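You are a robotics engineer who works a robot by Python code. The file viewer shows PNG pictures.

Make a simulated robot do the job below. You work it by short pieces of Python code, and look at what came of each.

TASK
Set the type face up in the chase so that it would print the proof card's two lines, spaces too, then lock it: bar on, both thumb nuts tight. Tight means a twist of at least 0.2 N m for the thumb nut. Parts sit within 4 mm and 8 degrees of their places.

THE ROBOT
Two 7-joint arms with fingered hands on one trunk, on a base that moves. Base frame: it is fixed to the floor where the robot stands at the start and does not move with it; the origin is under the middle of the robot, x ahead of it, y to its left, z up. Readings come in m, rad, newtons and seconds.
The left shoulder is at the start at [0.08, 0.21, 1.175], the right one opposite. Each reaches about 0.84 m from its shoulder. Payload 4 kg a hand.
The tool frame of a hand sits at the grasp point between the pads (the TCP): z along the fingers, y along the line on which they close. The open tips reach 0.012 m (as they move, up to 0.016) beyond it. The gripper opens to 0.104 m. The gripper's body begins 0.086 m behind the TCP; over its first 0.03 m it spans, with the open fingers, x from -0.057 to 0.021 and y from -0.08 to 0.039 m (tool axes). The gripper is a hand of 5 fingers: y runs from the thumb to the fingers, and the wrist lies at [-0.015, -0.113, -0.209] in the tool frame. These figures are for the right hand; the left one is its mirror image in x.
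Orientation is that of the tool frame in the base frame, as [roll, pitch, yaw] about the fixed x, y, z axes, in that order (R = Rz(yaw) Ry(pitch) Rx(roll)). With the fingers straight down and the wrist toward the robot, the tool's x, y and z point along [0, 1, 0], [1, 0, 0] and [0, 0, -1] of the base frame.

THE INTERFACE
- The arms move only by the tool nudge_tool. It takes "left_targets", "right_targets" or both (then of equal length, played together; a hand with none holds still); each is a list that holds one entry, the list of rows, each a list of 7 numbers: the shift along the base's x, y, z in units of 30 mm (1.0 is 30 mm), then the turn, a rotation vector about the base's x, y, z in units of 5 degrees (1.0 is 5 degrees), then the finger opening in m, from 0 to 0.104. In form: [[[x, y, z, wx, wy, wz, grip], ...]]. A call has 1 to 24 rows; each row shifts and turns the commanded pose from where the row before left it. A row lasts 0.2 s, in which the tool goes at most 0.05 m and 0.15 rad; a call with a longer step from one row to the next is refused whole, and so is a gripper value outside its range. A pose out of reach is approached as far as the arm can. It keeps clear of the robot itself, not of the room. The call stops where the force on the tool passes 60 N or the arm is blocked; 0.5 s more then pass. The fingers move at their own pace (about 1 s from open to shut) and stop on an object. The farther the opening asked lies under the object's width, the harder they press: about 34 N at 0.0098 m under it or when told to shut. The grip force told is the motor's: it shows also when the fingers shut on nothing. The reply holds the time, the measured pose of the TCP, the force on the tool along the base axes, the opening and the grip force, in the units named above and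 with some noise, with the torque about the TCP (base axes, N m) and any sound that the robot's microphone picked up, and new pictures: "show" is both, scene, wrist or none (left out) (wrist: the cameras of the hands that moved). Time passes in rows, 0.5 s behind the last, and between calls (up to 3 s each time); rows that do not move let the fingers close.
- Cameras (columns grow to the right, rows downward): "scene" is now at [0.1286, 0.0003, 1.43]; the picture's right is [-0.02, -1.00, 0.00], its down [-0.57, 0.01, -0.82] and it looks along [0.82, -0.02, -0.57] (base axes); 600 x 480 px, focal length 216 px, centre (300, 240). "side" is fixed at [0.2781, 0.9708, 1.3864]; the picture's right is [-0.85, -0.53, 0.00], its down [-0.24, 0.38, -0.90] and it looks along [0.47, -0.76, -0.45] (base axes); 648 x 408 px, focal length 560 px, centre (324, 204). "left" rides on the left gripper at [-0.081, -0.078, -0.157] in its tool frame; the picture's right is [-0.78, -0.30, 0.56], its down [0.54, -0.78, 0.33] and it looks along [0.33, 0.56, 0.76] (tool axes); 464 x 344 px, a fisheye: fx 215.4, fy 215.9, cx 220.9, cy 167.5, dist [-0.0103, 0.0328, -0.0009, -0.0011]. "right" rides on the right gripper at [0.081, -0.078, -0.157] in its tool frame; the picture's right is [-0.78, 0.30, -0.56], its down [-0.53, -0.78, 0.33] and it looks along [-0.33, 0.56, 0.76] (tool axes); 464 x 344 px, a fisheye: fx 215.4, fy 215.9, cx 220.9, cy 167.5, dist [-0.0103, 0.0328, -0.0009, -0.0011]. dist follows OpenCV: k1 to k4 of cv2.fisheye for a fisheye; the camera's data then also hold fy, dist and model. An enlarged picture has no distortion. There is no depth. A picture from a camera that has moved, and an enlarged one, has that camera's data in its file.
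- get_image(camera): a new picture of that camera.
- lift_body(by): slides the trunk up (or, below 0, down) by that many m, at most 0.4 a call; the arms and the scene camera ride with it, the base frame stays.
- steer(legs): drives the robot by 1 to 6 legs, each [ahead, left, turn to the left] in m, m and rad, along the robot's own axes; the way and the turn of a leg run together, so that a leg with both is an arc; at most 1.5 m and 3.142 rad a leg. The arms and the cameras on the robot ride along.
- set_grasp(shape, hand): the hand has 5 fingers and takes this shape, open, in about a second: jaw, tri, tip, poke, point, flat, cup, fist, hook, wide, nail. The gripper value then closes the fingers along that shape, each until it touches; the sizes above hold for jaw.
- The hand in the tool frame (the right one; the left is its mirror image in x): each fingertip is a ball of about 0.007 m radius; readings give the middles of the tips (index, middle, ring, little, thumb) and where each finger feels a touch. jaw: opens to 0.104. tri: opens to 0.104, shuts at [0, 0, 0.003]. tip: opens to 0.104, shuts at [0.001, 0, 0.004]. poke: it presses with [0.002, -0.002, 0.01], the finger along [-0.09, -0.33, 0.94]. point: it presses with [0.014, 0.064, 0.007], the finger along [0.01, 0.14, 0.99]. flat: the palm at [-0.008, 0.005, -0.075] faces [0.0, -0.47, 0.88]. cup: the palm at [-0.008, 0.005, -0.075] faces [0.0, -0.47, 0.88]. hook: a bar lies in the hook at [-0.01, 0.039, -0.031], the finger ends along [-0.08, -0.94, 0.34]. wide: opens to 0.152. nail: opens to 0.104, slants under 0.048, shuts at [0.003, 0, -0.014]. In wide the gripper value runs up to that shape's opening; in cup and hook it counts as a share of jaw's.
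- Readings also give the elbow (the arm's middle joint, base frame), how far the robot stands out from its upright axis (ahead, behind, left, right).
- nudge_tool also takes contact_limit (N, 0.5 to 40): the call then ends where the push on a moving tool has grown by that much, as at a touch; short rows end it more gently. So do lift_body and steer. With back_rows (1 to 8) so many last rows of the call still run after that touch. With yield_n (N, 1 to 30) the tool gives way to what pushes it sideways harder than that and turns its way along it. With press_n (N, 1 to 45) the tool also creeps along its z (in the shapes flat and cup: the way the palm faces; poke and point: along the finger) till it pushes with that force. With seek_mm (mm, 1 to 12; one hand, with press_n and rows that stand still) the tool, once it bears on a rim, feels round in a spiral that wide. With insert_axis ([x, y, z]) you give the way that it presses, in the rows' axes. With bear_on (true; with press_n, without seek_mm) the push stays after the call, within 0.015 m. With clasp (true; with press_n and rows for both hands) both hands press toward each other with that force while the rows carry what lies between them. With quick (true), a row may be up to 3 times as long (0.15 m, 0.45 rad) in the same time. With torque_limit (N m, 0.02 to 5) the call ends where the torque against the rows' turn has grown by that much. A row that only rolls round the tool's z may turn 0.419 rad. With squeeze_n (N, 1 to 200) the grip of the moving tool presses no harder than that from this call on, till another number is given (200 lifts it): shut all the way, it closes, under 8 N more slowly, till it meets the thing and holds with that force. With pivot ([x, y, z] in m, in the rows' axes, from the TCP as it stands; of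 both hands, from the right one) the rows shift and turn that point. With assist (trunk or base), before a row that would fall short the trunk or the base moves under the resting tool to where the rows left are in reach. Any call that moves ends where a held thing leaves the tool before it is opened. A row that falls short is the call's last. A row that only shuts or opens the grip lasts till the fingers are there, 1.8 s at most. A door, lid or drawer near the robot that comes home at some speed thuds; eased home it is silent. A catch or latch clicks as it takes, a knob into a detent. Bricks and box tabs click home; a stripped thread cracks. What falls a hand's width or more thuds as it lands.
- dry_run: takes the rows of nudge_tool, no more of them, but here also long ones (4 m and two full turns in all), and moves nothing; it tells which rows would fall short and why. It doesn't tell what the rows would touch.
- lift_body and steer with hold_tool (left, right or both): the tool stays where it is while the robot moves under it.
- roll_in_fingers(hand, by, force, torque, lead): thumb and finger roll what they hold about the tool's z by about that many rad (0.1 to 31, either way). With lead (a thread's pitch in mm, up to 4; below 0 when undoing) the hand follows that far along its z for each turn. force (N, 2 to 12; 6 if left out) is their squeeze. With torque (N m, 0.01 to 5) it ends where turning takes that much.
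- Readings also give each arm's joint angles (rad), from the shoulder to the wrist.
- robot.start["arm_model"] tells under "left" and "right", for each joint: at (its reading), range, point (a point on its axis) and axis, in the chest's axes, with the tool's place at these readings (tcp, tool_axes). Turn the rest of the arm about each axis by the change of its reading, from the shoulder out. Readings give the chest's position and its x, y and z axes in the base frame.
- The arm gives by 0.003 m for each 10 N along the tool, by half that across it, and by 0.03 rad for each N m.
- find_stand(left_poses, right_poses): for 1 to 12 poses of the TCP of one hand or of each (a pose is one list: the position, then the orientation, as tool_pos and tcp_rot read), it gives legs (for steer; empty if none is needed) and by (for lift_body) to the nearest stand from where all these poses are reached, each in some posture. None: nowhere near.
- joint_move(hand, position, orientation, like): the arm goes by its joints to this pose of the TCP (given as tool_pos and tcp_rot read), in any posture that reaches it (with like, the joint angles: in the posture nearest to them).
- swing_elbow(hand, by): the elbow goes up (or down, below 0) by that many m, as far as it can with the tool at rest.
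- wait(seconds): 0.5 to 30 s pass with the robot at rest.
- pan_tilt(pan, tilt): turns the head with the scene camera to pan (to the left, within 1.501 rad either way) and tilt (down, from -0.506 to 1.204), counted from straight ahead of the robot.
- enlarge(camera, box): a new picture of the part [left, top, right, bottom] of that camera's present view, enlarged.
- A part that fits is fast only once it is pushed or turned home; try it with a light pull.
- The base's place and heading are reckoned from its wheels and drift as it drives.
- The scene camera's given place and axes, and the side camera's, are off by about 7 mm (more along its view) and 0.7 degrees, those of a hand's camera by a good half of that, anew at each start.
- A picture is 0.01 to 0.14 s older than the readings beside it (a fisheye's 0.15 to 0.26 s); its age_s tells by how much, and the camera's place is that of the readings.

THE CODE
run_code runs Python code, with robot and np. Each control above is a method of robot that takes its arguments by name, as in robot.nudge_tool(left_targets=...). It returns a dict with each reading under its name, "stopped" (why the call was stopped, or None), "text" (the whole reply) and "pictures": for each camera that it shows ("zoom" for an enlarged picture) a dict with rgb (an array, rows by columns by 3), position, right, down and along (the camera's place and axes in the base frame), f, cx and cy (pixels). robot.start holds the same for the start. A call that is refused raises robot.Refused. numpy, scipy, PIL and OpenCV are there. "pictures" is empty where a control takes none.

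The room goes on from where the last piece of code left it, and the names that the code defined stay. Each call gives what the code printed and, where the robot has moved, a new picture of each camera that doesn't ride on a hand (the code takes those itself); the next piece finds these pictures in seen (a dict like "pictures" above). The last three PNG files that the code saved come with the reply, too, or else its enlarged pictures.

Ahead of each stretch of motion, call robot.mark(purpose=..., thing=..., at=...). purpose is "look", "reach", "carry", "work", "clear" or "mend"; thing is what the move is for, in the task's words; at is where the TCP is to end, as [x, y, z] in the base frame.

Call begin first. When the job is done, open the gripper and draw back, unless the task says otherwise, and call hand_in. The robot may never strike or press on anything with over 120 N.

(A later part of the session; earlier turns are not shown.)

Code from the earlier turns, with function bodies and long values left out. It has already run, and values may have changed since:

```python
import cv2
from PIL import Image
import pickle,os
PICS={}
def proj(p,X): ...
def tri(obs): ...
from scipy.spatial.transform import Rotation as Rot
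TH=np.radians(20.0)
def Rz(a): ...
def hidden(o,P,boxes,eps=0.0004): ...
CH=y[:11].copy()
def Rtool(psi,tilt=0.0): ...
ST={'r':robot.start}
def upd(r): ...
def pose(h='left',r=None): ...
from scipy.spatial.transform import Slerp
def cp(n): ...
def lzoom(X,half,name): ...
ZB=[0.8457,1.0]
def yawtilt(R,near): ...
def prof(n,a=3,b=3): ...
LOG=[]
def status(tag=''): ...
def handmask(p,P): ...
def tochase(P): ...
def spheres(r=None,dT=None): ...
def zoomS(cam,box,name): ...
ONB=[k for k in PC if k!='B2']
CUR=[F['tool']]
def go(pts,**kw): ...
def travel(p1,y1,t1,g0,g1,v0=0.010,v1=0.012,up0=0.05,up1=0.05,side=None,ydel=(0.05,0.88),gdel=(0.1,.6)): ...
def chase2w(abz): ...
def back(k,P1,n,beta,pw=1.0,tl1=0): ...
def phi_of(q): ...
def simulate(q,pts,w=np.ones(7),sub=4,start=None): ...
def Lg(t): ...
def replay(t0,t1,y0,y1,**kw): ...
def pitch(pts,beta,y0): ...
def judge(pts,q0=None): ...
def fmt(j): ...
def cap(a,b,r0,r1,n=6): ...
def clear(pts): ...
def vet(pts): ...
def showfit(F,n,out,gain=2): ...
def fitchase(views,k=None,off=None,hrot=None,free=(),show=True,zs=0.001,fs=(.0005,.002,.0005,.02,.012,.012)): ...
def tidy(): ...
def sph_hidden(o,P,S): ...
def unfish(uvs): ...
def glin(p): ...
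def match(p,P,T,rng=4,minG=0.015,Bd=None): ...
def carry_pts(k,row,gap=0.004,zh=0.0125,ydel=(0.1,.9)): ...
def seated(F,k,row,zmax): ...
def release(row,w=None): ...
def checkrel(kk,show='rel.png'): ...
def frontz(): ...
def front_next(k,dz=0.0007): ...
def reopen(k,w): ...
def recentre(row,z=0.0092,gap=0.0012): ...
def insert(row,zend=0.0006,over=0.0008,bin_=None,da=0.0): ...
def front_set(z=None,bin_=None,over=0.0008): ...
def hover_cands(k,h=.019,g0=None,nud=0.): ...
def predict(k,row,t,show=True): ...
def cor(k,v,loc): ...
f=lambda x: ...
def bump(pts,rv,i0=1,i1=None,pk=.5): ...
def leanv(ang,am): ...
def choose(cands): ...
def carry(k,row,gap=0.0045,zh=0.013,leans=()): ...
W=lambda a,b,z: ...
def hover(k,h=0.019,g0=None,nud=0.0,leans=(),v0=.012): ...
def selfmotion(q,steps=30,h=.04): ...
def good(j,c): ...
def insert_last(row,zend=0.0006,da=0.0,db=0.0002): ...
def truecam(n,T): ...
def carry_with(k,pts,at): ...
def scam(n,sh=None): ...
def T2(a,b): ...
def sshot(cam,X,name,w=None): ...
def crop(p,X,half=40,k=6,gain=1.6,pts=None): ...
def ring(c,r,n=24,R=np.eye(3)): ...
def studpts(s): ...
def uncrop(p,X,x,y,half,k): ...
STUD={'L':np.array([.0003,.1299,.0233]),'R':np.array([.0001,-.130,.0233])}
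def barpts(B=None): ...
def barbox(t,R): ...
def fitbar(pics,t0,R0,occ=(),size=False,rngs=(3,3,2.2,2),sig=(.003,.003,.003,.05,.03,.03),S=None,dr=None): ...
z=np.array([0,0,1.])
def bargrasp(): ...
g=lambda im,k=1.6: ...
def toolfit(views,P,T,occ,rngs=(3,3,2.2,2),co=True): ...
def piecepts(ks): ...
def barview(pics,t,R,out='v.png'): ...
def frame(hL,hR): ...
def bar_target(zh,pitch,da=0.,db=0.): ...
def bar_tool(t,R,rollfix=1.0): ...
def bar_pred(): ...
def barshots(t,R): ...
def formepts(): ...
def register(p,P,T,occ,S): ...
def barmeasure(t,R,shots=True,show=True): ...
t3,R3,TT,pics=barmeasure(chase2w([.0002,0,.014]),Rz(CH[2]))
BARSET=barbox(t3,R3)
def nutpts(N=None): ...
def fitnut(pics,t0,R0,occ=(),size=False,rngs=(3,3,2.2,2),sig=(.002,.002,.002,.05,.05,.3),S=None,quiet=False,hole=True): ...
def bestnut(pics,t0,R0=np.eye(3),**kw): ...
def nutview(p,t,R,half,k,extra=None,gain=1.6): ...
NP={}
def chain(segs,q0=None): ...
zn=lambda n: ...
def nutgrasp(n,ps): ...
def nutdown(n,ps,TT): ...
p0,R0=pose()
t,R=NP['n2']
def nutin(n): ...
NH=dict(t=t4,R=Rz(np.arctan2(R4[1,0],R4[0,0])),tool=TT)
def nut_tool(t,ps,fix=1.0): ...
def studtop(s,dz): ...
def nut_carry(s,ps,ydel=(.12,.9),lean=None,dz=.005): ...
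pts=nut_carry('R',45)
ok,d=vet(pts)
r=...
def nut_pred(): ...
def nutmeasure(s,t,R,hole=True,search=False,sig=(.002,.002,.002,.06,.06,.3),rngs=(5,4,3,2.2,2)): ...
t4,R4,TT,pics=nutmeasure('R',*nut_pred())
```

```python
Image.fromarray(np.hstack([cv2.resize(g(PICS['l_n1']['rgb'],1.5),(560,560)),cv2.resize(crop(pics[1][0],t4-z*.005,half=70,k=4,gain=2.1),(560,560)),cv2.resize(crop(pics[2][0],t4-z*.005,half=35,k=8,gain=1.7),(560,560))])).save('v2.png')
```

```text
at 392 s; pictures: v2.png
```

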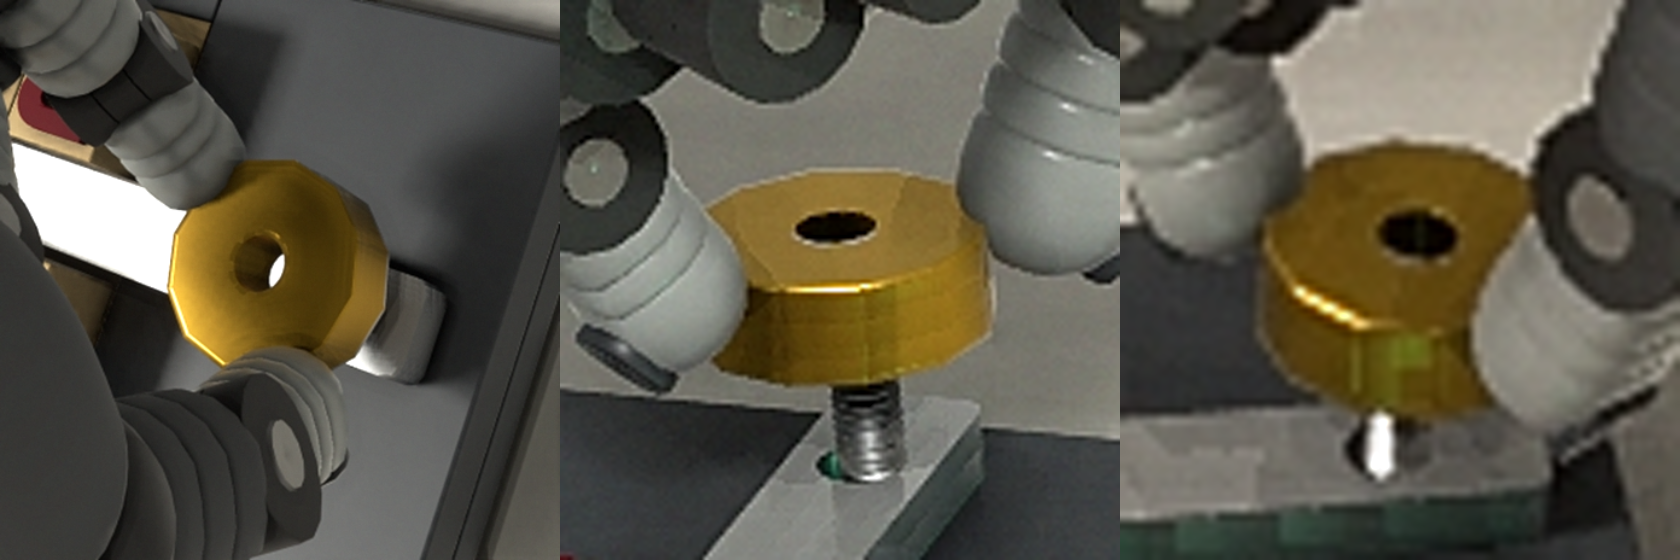

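```python
def yellow(p):
    im=np.asarray(p['rgb']).astype(float);y=np.clip(((im[...,0]+im[...,1])/2-im[...,2])/(im.sum(2)/3+12),0,1.1);q=dict(p);q['rgb']=np.repeat((40+150*y)[...,None],3,2);return q
def fitnut2(pics,t0,R0,occ=(),rngs=(4,3,3,2.2,2),sig=(.002,.002,.002,.08,.08,.3),S=None,quiet=False,hole=True):
    x=np.zeros(6);sg=np.array(sig);P0,T0,K,N0_=nutpts();Y=[p.setdefault('_y',yellow(p)) for p,_,_ in pics];Y=[dict(p,rgb=y['rgb']) for (p,_,_),y in zip(pics,Y)]
    def mod(x):
        R=Rot.from_rotvec([x[3],x[4],0]).as_matrix()@R0@Rz(x[5]);t=t0+x[:3];return t+P0@R.T,T0@R.T,N0_@R.T,t,R
    for it,rng in enumerate(rngs):
        P,T,Nn,t,R=mod(x);M=[]
        for (p,hand,wt),py in zip(pics,Y):
            H_,W_=p['rgb'].shape[:2];q=proj(p,P);d=p['position']-P;d/=np.linalg.norm(d,axis=1)[:,None];fv=(d*Nn).sum(1)
            vis=(q[:,0]>4)&(q[:,1]>4)&(q[:,0]<W_-4)&(q[:,1]<H_-4)&~hidden(p['position'],P,list(occ),.0002)
            if S is not None:vis&=~sph_hidden(p['position'],P,S)
            if hand:vis&=handmask(p,P)
            mmpx=np.median((P-p['position'])@p['along'])/p['f']*1000;rg=rng*max(.6,.3/mmpx)**.7
            for pp,sel,Bd,ww in((py,((K==0)&(fv<-.03))|((K==1)&(fv>.03)),-Nn,1.),(p,(K==2)&hole,None,.8),(p,(K==0)&(fv>.15),None,.3 if it>1 else 0)):
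                i=np.where(vis&sel)[0]
                if len(i)<4 or not ww:continue
                q_,nn,ok,w=match(pp,P[i],T[i],rg,0.02,None if Bd is None else (t-R[:,2]*.0045-P[i])/.013);M.append((p,i[ok],q_[ok],nn[ok],wt*ww*w[ok]*min(1,mmpx/.25)))
        def f(x):
            P=mod(x)[0];return np.concatenate([((proj(p,P[i])-q)*nn).sum(1)*w for p,i,q,nn,w in M])
        r0=f(x);J=np.stack([(f(x+1e-5*e)-r0)/1e-5 for e in np.eye(6)],1);dx=np.zeros(6)
        for _ in range(8):
            rr=r0+J@dx;w=(1/(1+(rr/.7)**2) if _ else np.ones(len(rr)))/.6**2
            dx=-np.linalg.solve(J.T@(J*w[:,None])+np.diag(1/sg**2),J.T@(w*r0)+x/sg**2)
        x=x+dx
    P,T,Nn,t,R=mod(x);rms=float(np.sqrt(np.mean(f(x)**2)));n=sum(len(m[1]) for m in M)
    if not quiet:print('  nut fit rms %.2f'%rms,[len(m[1]) for m in M],'d',np.round(x[:3]*1000,2),np.round(np.degrees(x[3:6]),1))
    return t,R,rms,n
def nutrep(s,t,R,TT,pics):
    ax=Rz(CH[2]).T@R[:,2];b=tochase(t-R[:,2]*.009)
    print('  nut bottom-stud',np.round((b-STUD[s])*1000,2),'bottom z',round(b[2]*1000,2),'lean a,b',np.round(np.degrees(ax[:2]),1),'yaw',round(np.degrees(np.arctan2(R[1,0],R[0,0])-TH)%30,1),'in tool',np.round(TT[1].T@(t-TT[0])*1000,1))
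    Image.fromarray(np.hstack([nutview(pics[0][0],t,R,200,1,studpts(s),gain=1.6),nutview(pics[1][0],t,R,66,3,studpts(s),gain=1.9),nutview(pics[2][0],t,R,40,5,studpts(s),gain=1.6)])).save('v.png')
X0=t4-z*.005
Xh,res=tri([(pics[1][0],*uncrop(pics[1][0],X0,275,226,70,4)),(pics[2][0],*uncrop(pics[2][0],X0,298,235,35,8))]);print(np.round((tochase(Xh)-STUD['R'])*1000,2),res, proj(pics[0][0],Xh),259/560*464,261/560*464)
B=formepts()[2];S=spheres(dT=TT)
for pp in(pics[1:],pics):
  for a in(0,10,20):
    t5,R5,rms,n=fitnut2(pp,Xh,Rz(TH+np.radians(a)),occ=B,S=S);nutrep('R',t5,R5,TT,pics)
```

```text
[ 1.95 -1.36 11.85] [0. 0.] [214.61492913 219.47288898] 214.60000000000002 216.25714285714287
  nut fit rms 0.34 [24, 20, 9, 23, 15, 9] d [ 0.54 -0.44 -0.36] [ 2.9  2.5 -1.1]
  nut bottom-stud [ 2.09 -1.38  2.51] bottom z 25.81 lean a,b [ 1.3 -3.6] yaw 29.0 in tool [-3.7 -0.6  4.6]
  nut fit rms 0.35 [25, 20, 8, 20, 16, 9] d [ 0.61 -0.4  -0.37] [  2.9   2.7 -10.2]
  nut bottom-stud [ 2.13 -1.37  2.5 ] bottom z 25.8 lean a,b [ 1.6 -3.7] yaw 29.8 in tool [-3.8 -0.5  4.6]
  nut fit rms 0.35 [25, 20, 8, 23, 15, 9] d [ 0.57 -0.44 -0.37] [3.  2.7 8.3]
  nut bottom-stud [ 2.1  -1.38  2.5 ] bottom z 25.8 lean a,b [ 1.5 -3.8] yaw 28.3 in tool [-3.8 -0.6  4.6]
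  nut fit rms 0.43 [27, 20, 11, 25, 20, 9, 21, 16, 9] d [0.08 0.18 0.01] [3.3 2.5 1.6]
  nut bottom-stud [ 1.9  -0.6   2.89] bottom z 26.19 lean a,b [ 1.2 -3.9] yaw 1.7 in tool [-3.  -0.2  4.2]
  nut fit rms 0.45 [27, 20, 10, 25, 20, 8, 24, 16, 9] d [0.07 0.16 0.03] [ 3.3  2.5 -8.1]
  nut bottom-stud [ 1.88 -0.61  2.9 ] bottom z 26.2 lean a,b [ 1.2 -4. ] yaw 1.9 in tool [-3.  -0.3  4.2]
  nut fit rms 0.43 [27, 20, 10, 25, 20, 8, 21, 17, 9] d [0.08 0.18 0.01] [ 3.2  2.5 11.4]
  nut bottom-stud [ 1.89 -0.6   2.89] bottom z 26.19 lean a,b [ 1.2 -3.9] yaw 1.3 in tool [-3.  -0.2  4.2]
at 392 s; pictures: v.png
```

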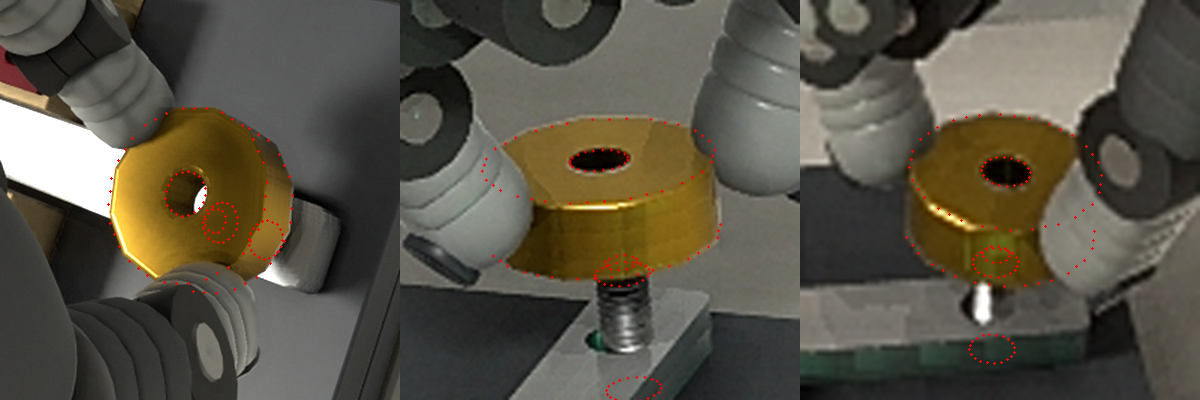

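```python
t5,R5,rms,n=fitnut2(pics[1:],Xh,Rz(TH),occ=B,S=S,quiet=True)
def nutmeasure(s,t,R,hole=True,rngs=(6,5,4,3,2.2,2),hand=False,sig=(.002,.002,.002,.08,.08,.3)):
    sg=1 if s=='L' else -1;Xc=chase2w([0,sg*.105,.02]);sshot('side',Xc,'sd_n');sshot('scene',Xc,'sc_n');lzoom(t-z*.006,34,'l_n1');os.remove('l_n1.png')
    P,T,B=formepts();Pb,Tb,Kb=barpts();P=np.vstack([P,t3+Pb[Kb<3]@R3.T]);T=np.vstack([T,Tb[Kb<3]@R3.T]);occ=B+BARSET+[(t-R[:,2]*.0045,R,np.array([.0135,.0135,.006]))];TT=PICS['l_n1']['tool'];S=spheres(dT=TT)
    reg=[register(scam(n),P,T,occ,S) for n in('sd_n','sc_n')];print('  reg',[(r_[1].tolist(),r_[2]) for r_ in reg])
    pics=[(truecam('l_n1',TT),True,.8)]+[(r_[0],False,1) for r_ in reg]
    res=[fitnut2(pics[1:],t,R@Rz(np.radians(a)),occ=B,S=S,rngs=rngs,hole=hole,quiet=True,sig=sig) for a in(0,10,20)];b=min(res,key=lambda r_:r_[2]/r_[3]**.5)
    t,R,rms,n=fitnut2(pics[1:],b[0],b[1],occ=B,S=S,hole=hole,sig=sig);nutrep(s,t,R,TT,pics)
    return t,R,TT,pics
NH=dict(t=t5,R=R5,tool=TT);CUR[0]=TT
pts=[(*nut_tool(studtop('R',dz),45,fix=.9),0) for dz in(.0022,.0018,.0006,-.0008,-.0022,-.0035)];pts+=[pts[-1]]*2
robot.mark(purpose='carry',thing='thumb nut',at=pts[-1][0].tolist());r=go(pts,contact_limit=2.0);status('on stud');print(r.get('left_touch'),np.array(r['left_fingertips'])[[0,4]].tolist(),r.get('left_mean force'))
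t4,R4,TT,pics=nutmeasure('R',*nut_pred())
```

```text
on stud t 393.8 pos [ 1.0089 -0.1385  0.891 ] err mm [-0.1 -0.2  0.5] rot [-0.03 -0.09  0.25] F [-0.4, -0.2, -1.0] w 0.0196 4.1 phi 104.0
[[-0.0017, 0.0121, 0.004], None, None, None, [-0.0015, -0.0126, 0.0039]] [[0.0001, 0.0161, 0.0045], [-0.0005, -0.0192, 0.0029]] [0.24, -0.35, -0.27]
  reg [([0.91, 0.16], 410), ([0.13, 0.31], 919)]
  nut fit rms 0.43 [25, 20, 7, 23, 17, 9] d [-0.01 -0.01  0.01] [ 0.  -0.1  1.1]
  nut bottom-stud [-0.19 -0.25 -3.49] bottom z 19.81 lean a,b [ 0.1 -0.6] yaw 0.6 in tool [-4.1  0.1  4.3]
at 394 s; pictures: scene, side, v.png
```

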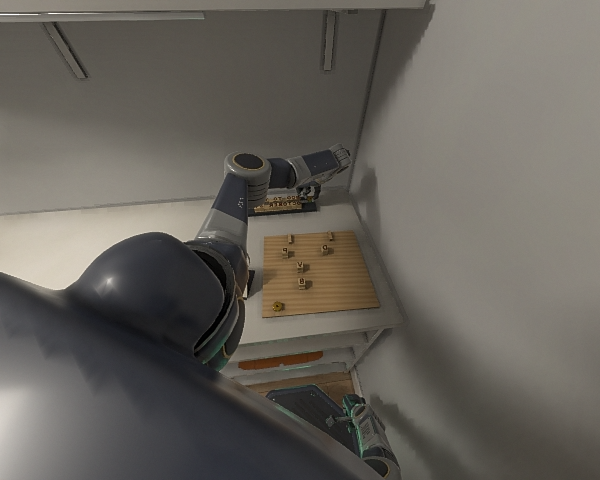

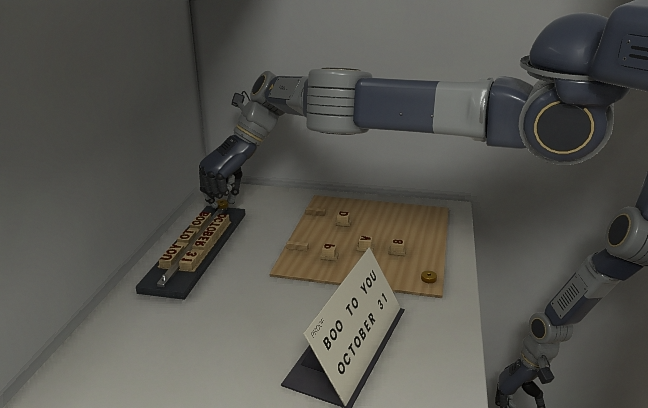

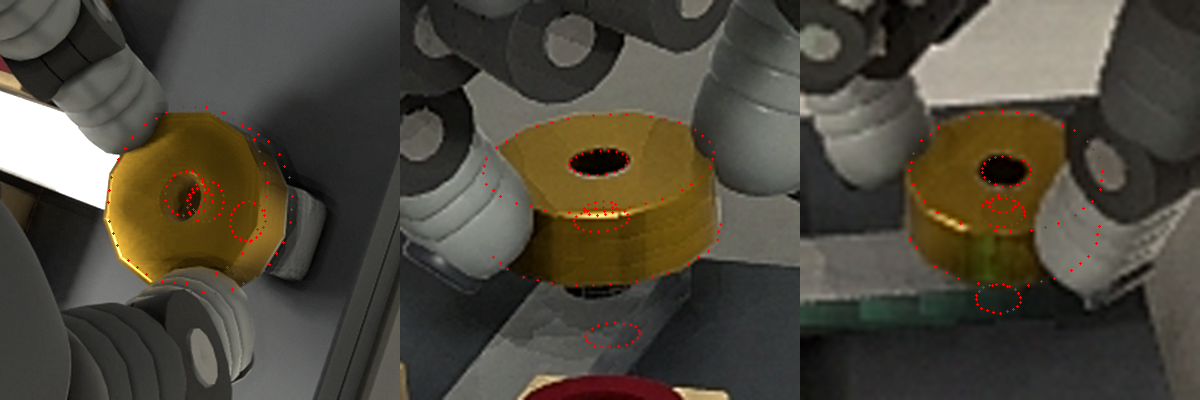

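```python
NH=dict(t=t4,R=R4,tool=CUR[0])
pts=[(*nut_tool(studtop('R',dz),45,fix=.5),0) for dz in(-.0045,-.0055,-.0065,-.0075,-.0085,-.0095)];pts+=[pts[-1]]*2
r=go(pts,contact_limit=2.0);status('on stud');print(r.get('left_touch'),np.array(r['left_fingertips'])[[0,4]].tolist(),r.get('left_mean force'),[l for l in r['text'].split('\n') if not l.startswith(('left_','right_'))][:3])
t4,R4,TT,pics=nutmeasure('R',*nut_pred())
```

```text
STOPPED stopped in row 5 (left hand): the force on the tool changed by as much as was asked; the commanded pose now lies on the row's line, as far along as the tool got
on stud t 395.3 pos [ 1.0079 -0.1367  0.8881] err mm [-1.6  0.8  3.6] rot [0.05 0.06 0.24] F [-1.0, -0.3, 0.6] w 0.0191 3.7 phi 104.0
[[-0.0022, 0.0119, 0.0043], None, None, None, [-0.0019, -0.0121, 0.0051]] [[0.0001, 0.0161, 0.0045], [-0.0001, -0.0185, 0.0029]] None ['t: 395.3', "left joints allow a turn about the tool's z of: [2.443, -0.349]", 'trunk travel left (down, up): [-0.548, 0.292]']
  reg [([0.92, 0.19], 401), ([0.1, 0.27], 926)]
  nut fit rms 0.44 [24, 20, 7, 21, 20, 9] d [ 0.03 -0.05 -0.01] [ 0.2 -0.2 -0.6]
  nut bottom-stud [ 0.26 -0.19 -6.91] bottom z 16.39 lean a,b [ 0.6 -1.5] yaw 29.8 in tool [-6.2  0.6  5.6]
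at 395 s; pictures: scene, side, v.png
```

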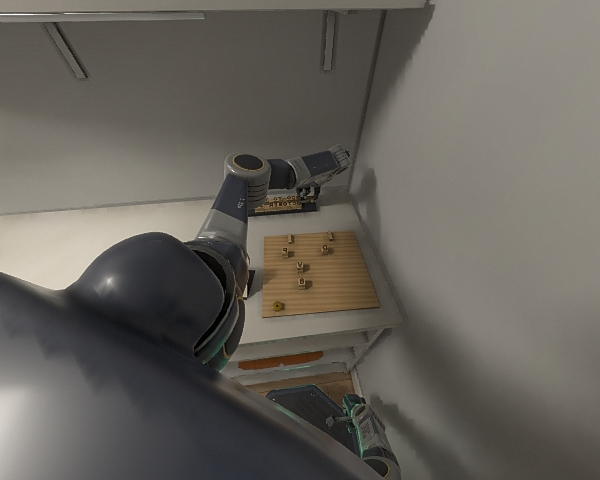

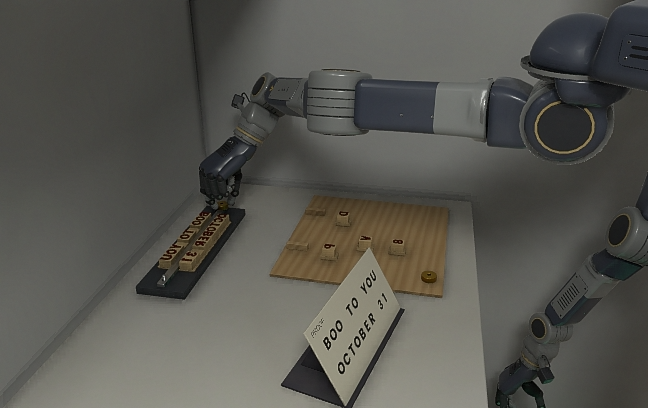

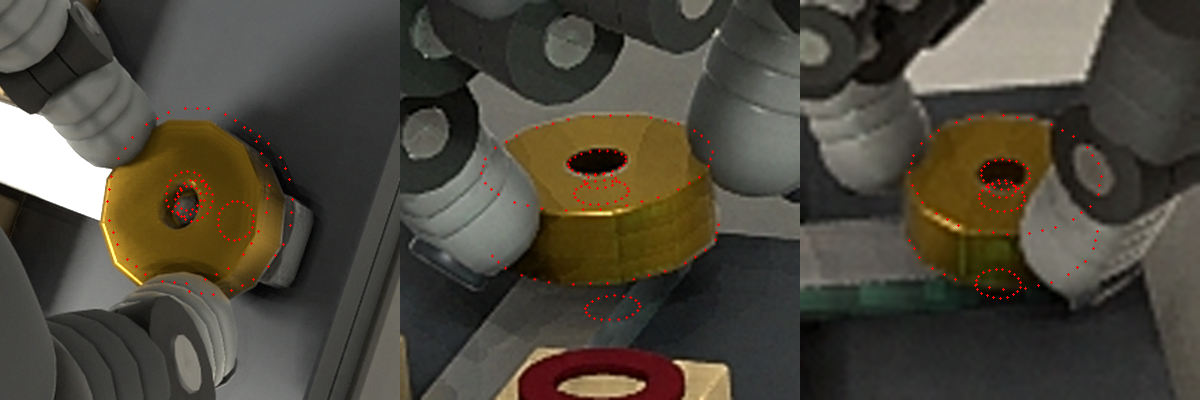

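```python
def truetool(s,t,R):
    sg=1 if s=='L' else -1;lzoom(t-z*.004,34,'l_n1');lzoom(chase2w([0,sg*.10,.01]),60,'l_n2');os.remove('l_n1.png');os.remove('l_n2.png')
    P,T,B=formepts();Pb,Tb,Kb=barpts();Pn,Tn,K,Nn=nutpts();Pn=t+Pn@R.T;fv=((cp('l_n1')['position']-Pn)*(Nn@R.T)).sum(1);i=((K==0)&(fv<0))|((K==1)&(fv>0))|(K==2)
    nb=[(t-R[:,2]*.0045,R@Rz(a),np.array([.0088,.0088,.0044])) for a in(0,np.pi/6,np.pi/3)]
    P=np.vstack([P,t3+Pb[Kb<3]@R3.T,Pn[i]]);T=np.vstack([T,Tb[Kb<3]@R3.T,(Tn@R.T)[i]])
    TT=toolfit(['l_n1','l_n2'],P,T,B+BARSET+nb,rngs=(5,4,3,2.2,2));print('  nut in true tool',np.round(TT[1].T@(t-TT[0])*1000,1))
    Image.fromarray(nutview(truecam('l_n1',TT),t,R,200,1,gain=1.6)).save('v2.png');return TT
TT=truetool('R',t4,R4);CUR[0]=TT
def turn_pts(s,T0,dpsi,dz,grip=0,step=9):
    c=chase2w(STUD[s]);n=int(np.ceil(abs(dpsi)/step))+1;out=[]
    for a in prof(n):
        D=Rz(np.radians(dpsi*a));p=c+D@(T0[0]-c);out.append((p+z*(dz[0]*min(1,a*6)+dz[1]*a),D@T0[1],grip))
    return out
pts=turn_pts('R',TT,-45,(-.0006,-.0002));pts+=[pts[-1]]*2;ok,d=vet(pts);print(ok,d,len(pts))
```

```text
tool fit rms 0.98 [77, 113] d [ 1.6  1.2 -0.6] [ 0.04 -0.01  0.05] true-aim [ 0.9 -0.3 -0.8] [ 0.25 -0.1   0.02]
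  nut in true tool [-5.3 -1.2  4.9]
True phi 101..102 end 101 q6 0.96 ez 1.16 dq 0.17 mar 0.59 [0.269 0.043 0.033] 8
at 395 s; pictures: scene, side, v2.png
```

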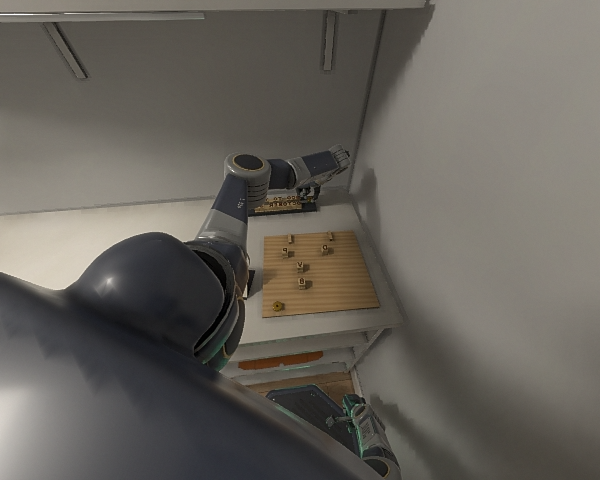

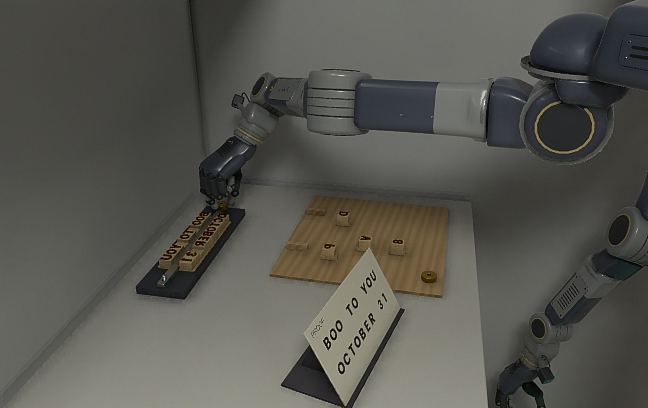

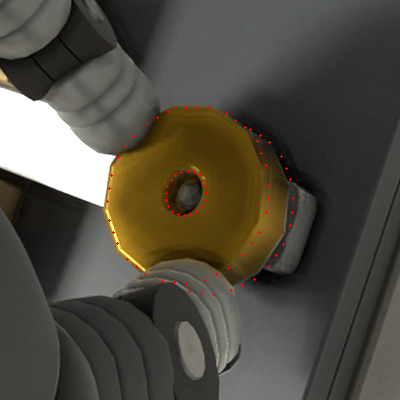

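```python
robot.mark(purpose='work',thing='thumb nut',at=pts[-1][0].tolist());r=go(pts,torque_limit=0.12);status('turned');print(r.get('left_touch'),np.array(r['left_fingertips'])[[0,4]].tolist(),r.get('left_mean force'),r.get('left_moment'))
t4,R4,TT,pics=nutmeasure('R',t4,R4);TT=truetool('R',t4,R4)
```

```text
turned t 397.4 pos [ 1.0124 -0.1359  0.8873] err mm [-0.4  0.6  0.8] rot [-0.25  0.31 -0.34] F [-0.6, 1.5, 1.6] w 0.0171 5.9 phi 100.0
[[-0.0024, 0.0108, 0.0045], None, None, None, [-0.0016, -0.0115, 0.0049]] [[-0.0005, 0.0154, 0.0043], [0.0018, -0.0173, 0.003]] [-0.72, 1.16, 1.6] [-0.02, 0.02, -0.02]
  reg [([0.89, 0.19], 404), ([-0.01, 0.31], 1010)]
  nut fit rms 0.40 [21, 19, 8, 12, 2] d [-0.01  0.   -0.01] [ 0.1 -0.1 -0. ]
  nut bottom-stud [-0.57  1.   -6.34] bottom z 16.96 lean a,b [ 0.7 -0.9] yaw 18.3 in tool [-5.2 -1.   4.2]
  tool fit rms 0.79 [67, 283] d [ 0.3  1.2 -2. ] [ 0.05  0.02 -0.06] true-aim [-0.7  2.2 -1.2] [-0.09  0.35 -0.29]
  nut in true tool [-6.3 -1.6  2.3]
at 397 s; pictures: scene, side, v.png, v2.png
```

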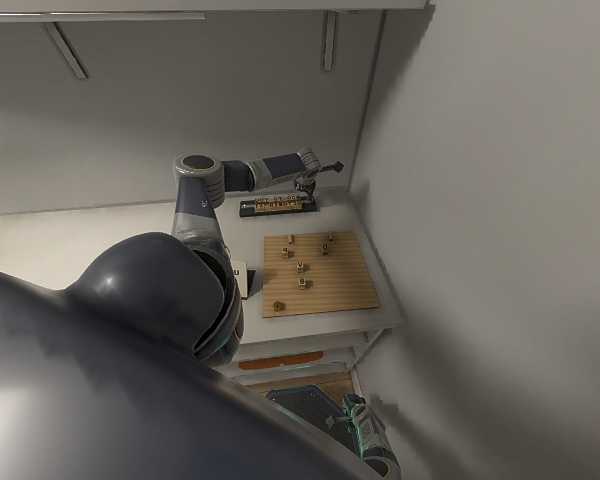

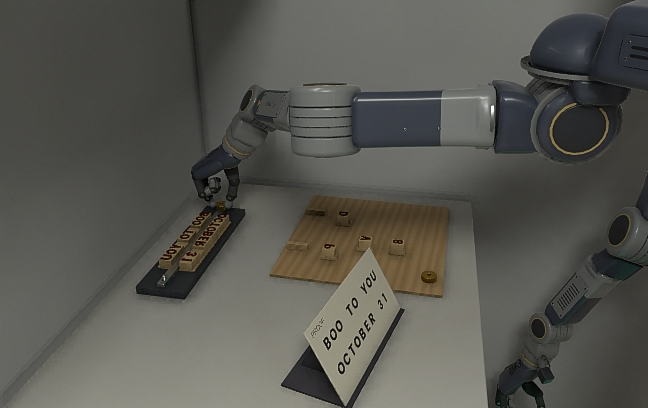

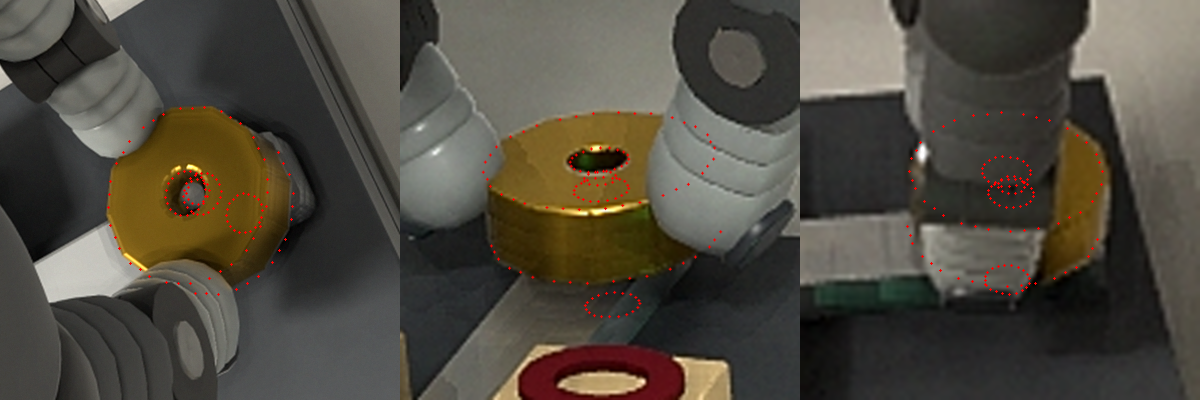

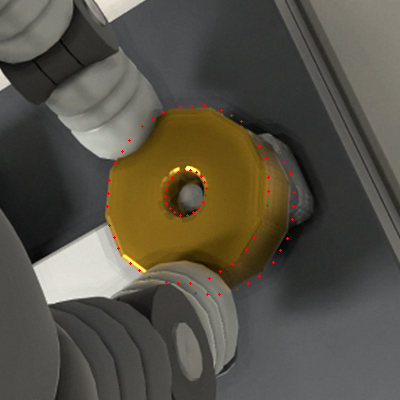

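```python
def nutonstud(s,pics,z0,yaw0=None,use=(1,2),show=True,TT=None):
    B=formepts()[2];S=spheres(dT=TT) if TT else spheres();t0=chase2w([*STUD[s][:2],z0+.009])
    res=[fitnut2([pics[i] for i in use],t0,Rz(TH+np.radians(a)),occ=B,S=S,sig=(.00015,.00015,.002,.015,.015,.3),quiet=True) for a in((0,7.5,15,22.5) if yaw0 is None else (yaw0,))];b=min(res,key=lambda r_:r_[2]/r_[3]**.5)
    print('  rms',round(b[2],2),b[3],end='');nutrep(s,b[0],b[1],TT or pose(),pics);return b[0],b[1]
t4,R4=nutonstud('R',pics,.0164);TT=truetool('R',t4,R4);CUR[0]=TT
R1=Rtool(CH[2],0);p1=np.r_[chase2w(STUD['R'])[:2],t4[2]+.0003]-R1@np.array([-0.0004,-0.0003,0]);GR=0.032
print(np.round(tochase(TT[0])*1000,1),np.round(tochase(p1)*1000,1))
S_=Slerp([0,1],Rot.from_matrix([TT[1],R1]))
pts=[(TT[0],TT[1],GR)]+[(TT[0]+(p1-TT[0])*a,S_(a).as_matrix(),GR) for a in(.4,.85,1,1,1,1)]
robot.mark(purpose='reach',thing='thumb nut',at=p1.tolist());r=go(pts);status('regrip');print(r.get('left_touch'),np.array(r['left_fingertips'])[[0,4]].tolist())
def nutpics(s):
    sg=1 if s=='L' else -1;Xc=chase2w([0,sg*.105,.02]);t=chase2w([*STUD[s][:2],.024]);sshot('side',Xc,'sd_n');sshot('scene',Xc,'sc_n');lzoom(t-z*.006,34,'l_n1');os.remove('l_n1.png')
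    P,T,B=formepts();occ=B+BARSET+[(t-z*.0045,np.eye(3),np.array([.0135,.0135,.007]))];TT=PICS['l_n1']['tool'];S=spheres(dT=TT)
    reg=[register(scam(n),P,T,occ,S) for n in('sd_n','sc_n')];print('  reg',[(r_[1].tolist(),r_[2]) for r_ in reg])
    return [(truecam('l_n1',TT),True,.8)]+[(r_[0],False,1) for r_ in reg]
pics=nutpics('R');t4,R4=nutonstud('R',pics,.0164);TT=truetool('R',t4,R4)
```

```text
rms 0.49 60  nut bottom-stud [-0.16  0.13 -6.79] bottom z 16.51 lean a,b [ 0.7 -0.7] yaw 20.2 in tool [-5.4 -1.   4.7]
  tool fit rms 0.68 [81, 283] d [ 0.6 -0.7 -0.4] [ 0.1   0.08 -0.08] true-aim [-0.4  0.3  0.3] [-0.03  0.4  -0.31]
  nut in true tool [-5.2 -0.9  4.3]
[   1.  -124.6   29.5] [   0.4 -129.6   25.8]
regrip t 399.7 pos [ 1.0111 -0.1418  0.8838] err mm [-0.4 -0.8  0.6] rot [-0.36 -0.17 -0.2 ] F [0.5, 0.1, -0.4] w 0.032 0.0 phi 100.0
None [[-0.0001, 0.0242, 0.0041], [0.0, -0.0239, 0.0028]]
  reg [([0.92, 0.29], 360), ([0.02, 0.35], 952)]
  rms 0.47 89  nut bottom-stud [-0.01 -0.07 -6.92] bottom z 16.38 lean a,b [ 0.6 -0.7] yaw 16.4 in tool [0.  0.4 1. ]
  tool fit rms 0.68 [64, 274] d [ 0.5  0.  -0.2] [0.1  0.07 0.12] true-aim [-0.3 -0.4 -0.7] [-0.16 -0.14 -0.15]
  nut in true tool [-0.3  0.2 -0.2]
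at 400 s; pictures: scene, side, v.png, v2.png
```

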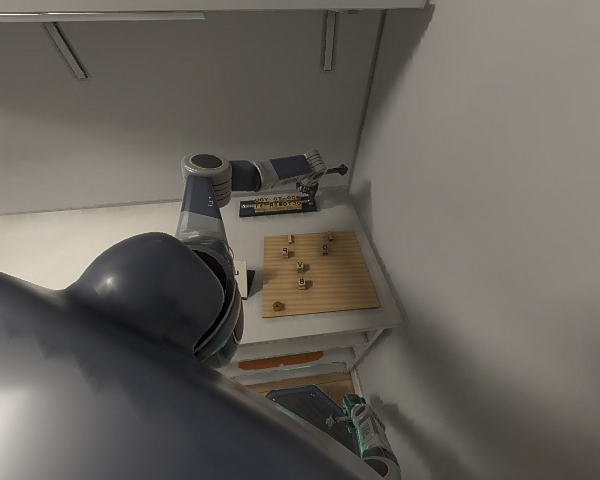

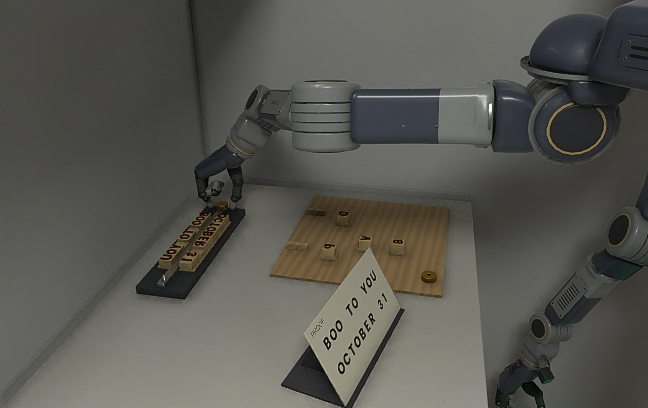

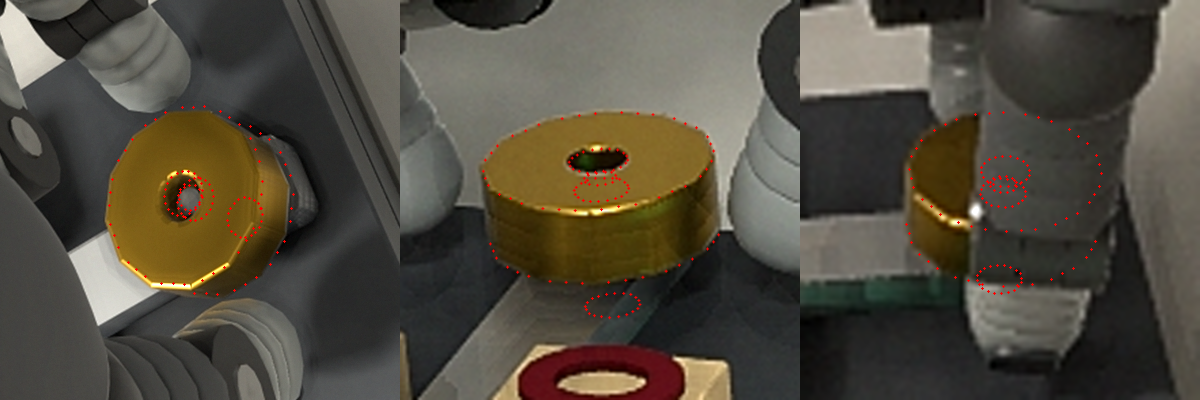

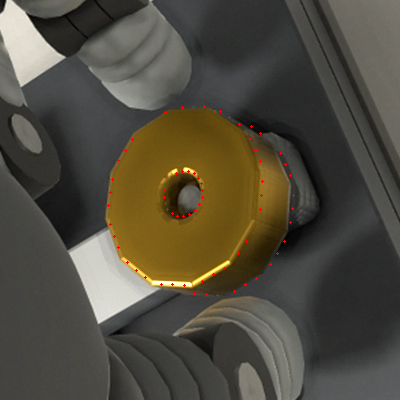

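```python
robot.mark(purpose='work',thing='thumb nut',at=(TT[0]-z*.0024).tolist())
def roll(**kw):
    r=upd(robot.roll_in_fingers(hand='left',**kw));LOG.append(r);CUR[0]=pose()
    print([l for l in r['text'].split('\n') if not l.startswith(('left_','right_','chest','trunk','robot x','stands','head','left joints'))],r['stopped'])
    print('  w',r['left_gripper_width'],r['left_gripper_force'],'tips',np.array(r['left_fingertips'])[[0,4]].tolist(),r.get('left_touch'),'tool',np.round(tochase(pose()[0])*1000,1),'psi',round(np.degrees(yawtilt(pose()[1],ST['yaw'])[0]-TH),1),r['left_wrist_force'],r['left_moment']);return r
r=roll(by=6.3,lead=1.0,torque=0.08,force=6)
pics=nutpics('R');t4,R4=nutonstud('R',pics,.0155)
```

```text
['t: 424.6', 'fingers rolled: 6.283', 'strokes: 11'] None
  w 0.0304 0.1 tips [[-0.0009, 0.0239, 0.0043], [0.0, -0.0237, 0.003]] None tool [   0.5 -129.7   25.5] psi 0.4 [1.8, 0.9, -0.4] [-0.02, 0.04, -0.01]
  reg [([0.92, 0.3], 361), ([0.03, 0.45], 947)]
  rms 0.48 83  nut bottom-stud [-0.03  0.01 -8.09] bottom z 15.21 lean a,b [ 0.5 -1.3] yaw 2.6 in tool [-0.5 -0.4  1.3]
at 425 s; pictures: scene, side, v.png
```

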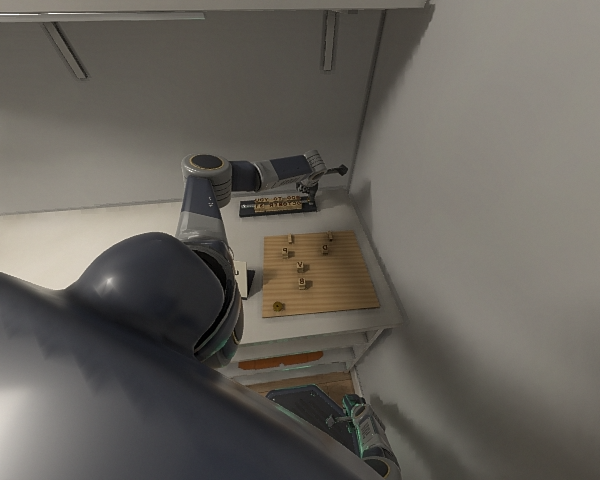

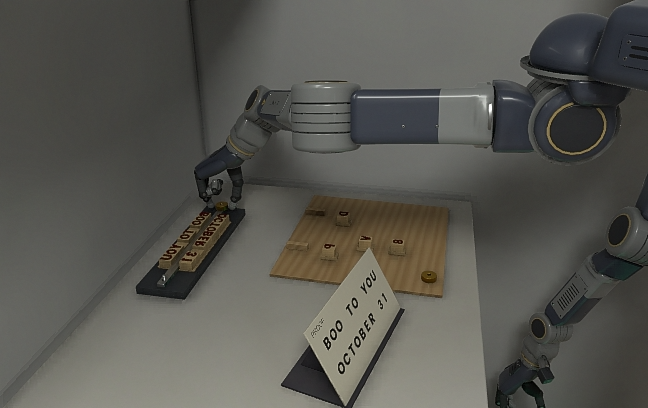

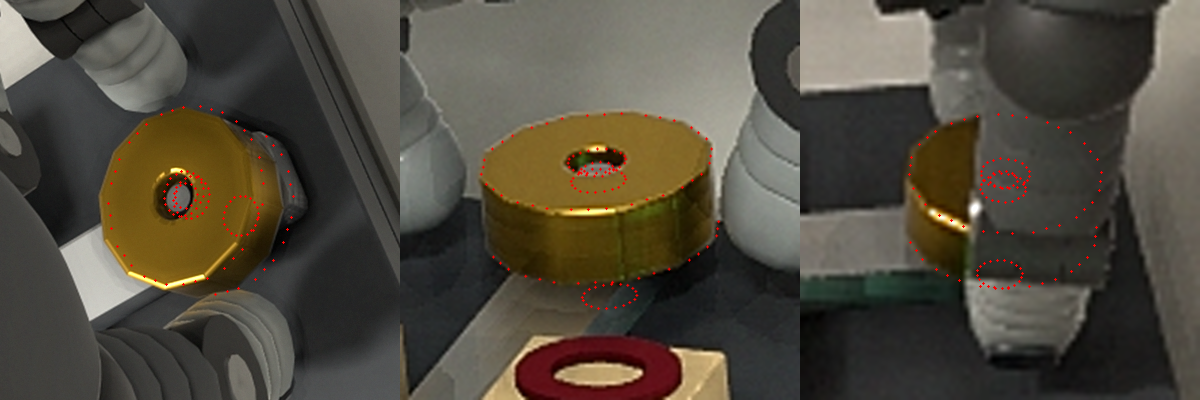

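```python
r=roll(by=10,lead=1.0,torque=0.08,force=6)
pics=nutpics('R');t4,R4=nutonstud('R',pics,.0142)
def barleft():
    sshot('side',chase2w([0,.10,.015]),'sd_bl');sshot('scene',chase2w([0,.02,.015]),'sc_b');P,T,B=formepts();S=spheres();occ=B+BARSET
    pics=[(register(scam(n),P,T,occ,S)[0],False,1) for n in('sd_bl','sc_b')]
    t,R,_=fitbar(pics,t3,R3,occ=B+[(chase2w([0,b,.019]),np.eye(3),np.array([.013,.013,.005])) for b in NUTON],S=S,sig=(.001,.001,.001,.01,.01,.005))
    print('  bar L hole bottom',np.round(tochase(t+R@[0,.13,-.006])*1000,2),'R',np.round(tochase(t+R@[0,-.13,-.006])*1000,2))
    Image.fromarray(g(PICS['sd_bl']['rgb'])).save('v2.png')
NUTON=[-.13];barleft()
```

```text
['t: 469.3', 'fingers rolled: 9.652', 'strokes: 15', 'stopped: the twist at the wrist rose to the torque asked for'] the twist at the wrist rose to the torque asked for
  w 0.0425 0.0 tips [[-0.0002, 0.0286, 0.0032], [-0.0001, -0.029, 0.0023]] None tool [  -1.9 -127.9   23.3] psi 0.1 [0.3, 0.3, -0.1] [0.01, -0.02, -0.01]
  reg [([0.58, 0.5], 345), ([0.09, 0.31], 940)]
  rms 0.48 79  nut bottom-stud [-0.11  0.05 -9.67] bottom z 13.63 lean a,b [ 0.6 -1.3] yaw 6.8 in tool [-2.2  2.   0.7]
  bar fit rms 0.32 [81, 83] d [ 0.39 -0.11  0.01] [ 0.11 -0.07 -0.07] 
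  bar L hole bottom [  1.25 130.42   8.38] R [   1.21 -129.58    7.71]
at 469 s; pictures: scene, side, v.png, v2.png
```

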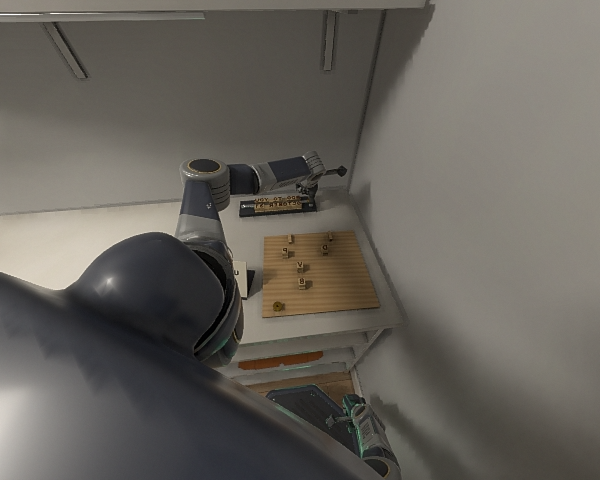

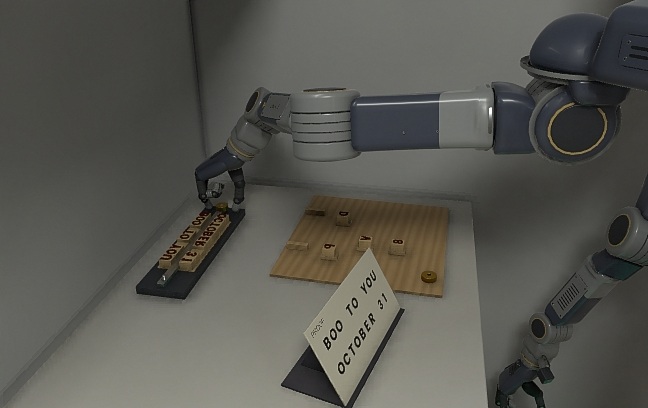

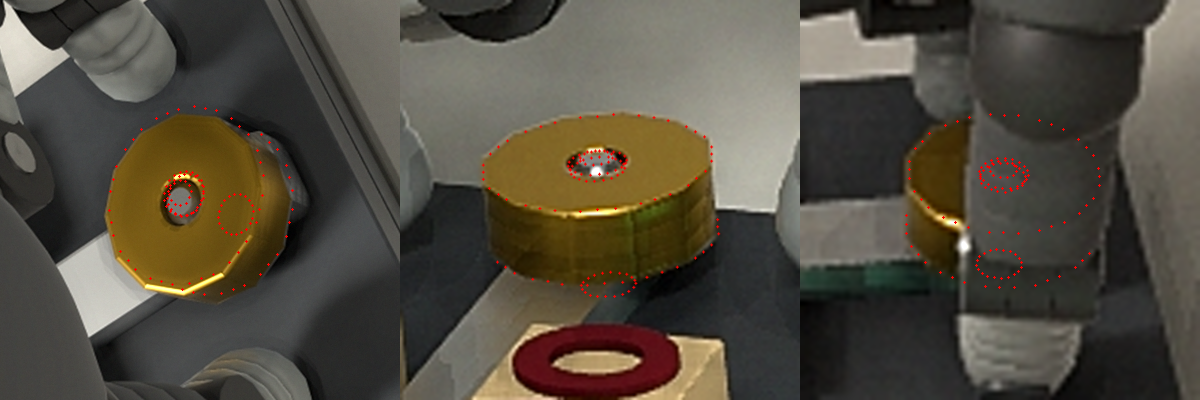

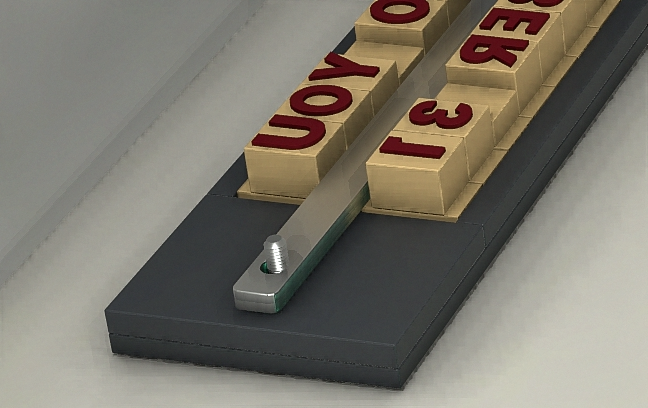

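```python
def regrip(s,t,R,psi_near,sq=28):
    TT=truetool(s,t,R);CUR[0]=TT;v=np.arctan2(R[1,0],R[0,0])+np.pi/12;y=TH+np.radians(psi_near);y=y+(v-y+np.pi/12)%(np.pi/6)-np.pi/12
    R1=Rtool(y,0);p1=np.r_[chase2w(STUD[s])[:2],t[2]-.0005]-R1@np.array([-0.0004,-0.0003,0]);g0=ST['r']['left_gripper_width']
    S_=Slerp([0,1],Rot.from_matrix([TT[1],R1]));n=max(3,int(np.linalg.norm(Rot.from_matrix(R1@TT[1].T).as_rotvec())/.11)+2)
    pts=[(TT[0]+(p1-TT[0])*min(1,a*1.3),S_(a).as_matrix(),0.034) for a in prof(n)]+[(p1,R1,0.034),(p1,R1,0.0)]
    ok,d=vet(pts);print(ok,d,round(np.degrees(y-TH),1))
    if not ok:return
    robot.mark(purpose='reach',thing='thumb nut',at=p1.tolist());r=go(pts,squeeze_n=sq);status('pinched');print(r.get('left_touch'),np.array(r['left_fingertips'])[[0,4]].tolist(),r['left_moment'])
    return r
r=regrip('R',t4,R4,20)
pics=nutpics('R');t5,R5=nutonstud('R',pics,.0137,use=(1,))
```

```text
tool fit rms 0.84 [63, 176] d [ 1.4  0.5 -1.4] [ 0.03  0.06 -0.08] true-aim [ 1.  -0.6 -0.9] [ 0.08 -0.15 -0.31]
  nut in true tool [-1.3  1.3 -0.2]
True phi 98..99 end 99 q6 1.02 ez 1.16 dq 0.10 mar 0.67 [0.275 0.04  0.036] 21.8
pinched t 471.9 pos [ 1.0119 -0.1369  0.8794] err mm [-1.1  4.1 -0.1] rot [0.27 0.12 0.46] F [-3.3, 3.2, -0.5] w 0.0178 27.9 phi 100.0
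[[-0.0024, 0.0111, 0.0035], None, None, None, [-0.0001, -0.0135, 0.0022]] [[-0.0002, 0.0134, 0.0031], [0.0019, -0.0166, 0.0015]] [0.03, 0.01, 0.05]
  reg [([0.61, 0.44], 348), ([0.08, 0.34], 945)]
  rms 0.27 50  nut bottom-stud [-0.17  0.14 -9.61] bottom z 13.69 lean a,b [ 0.6 -1.1] yaw 10.5 in tool [-4.2 -2.4 -0.7]
at 472 s; pictures: scene, side, v2.png, v.png
```

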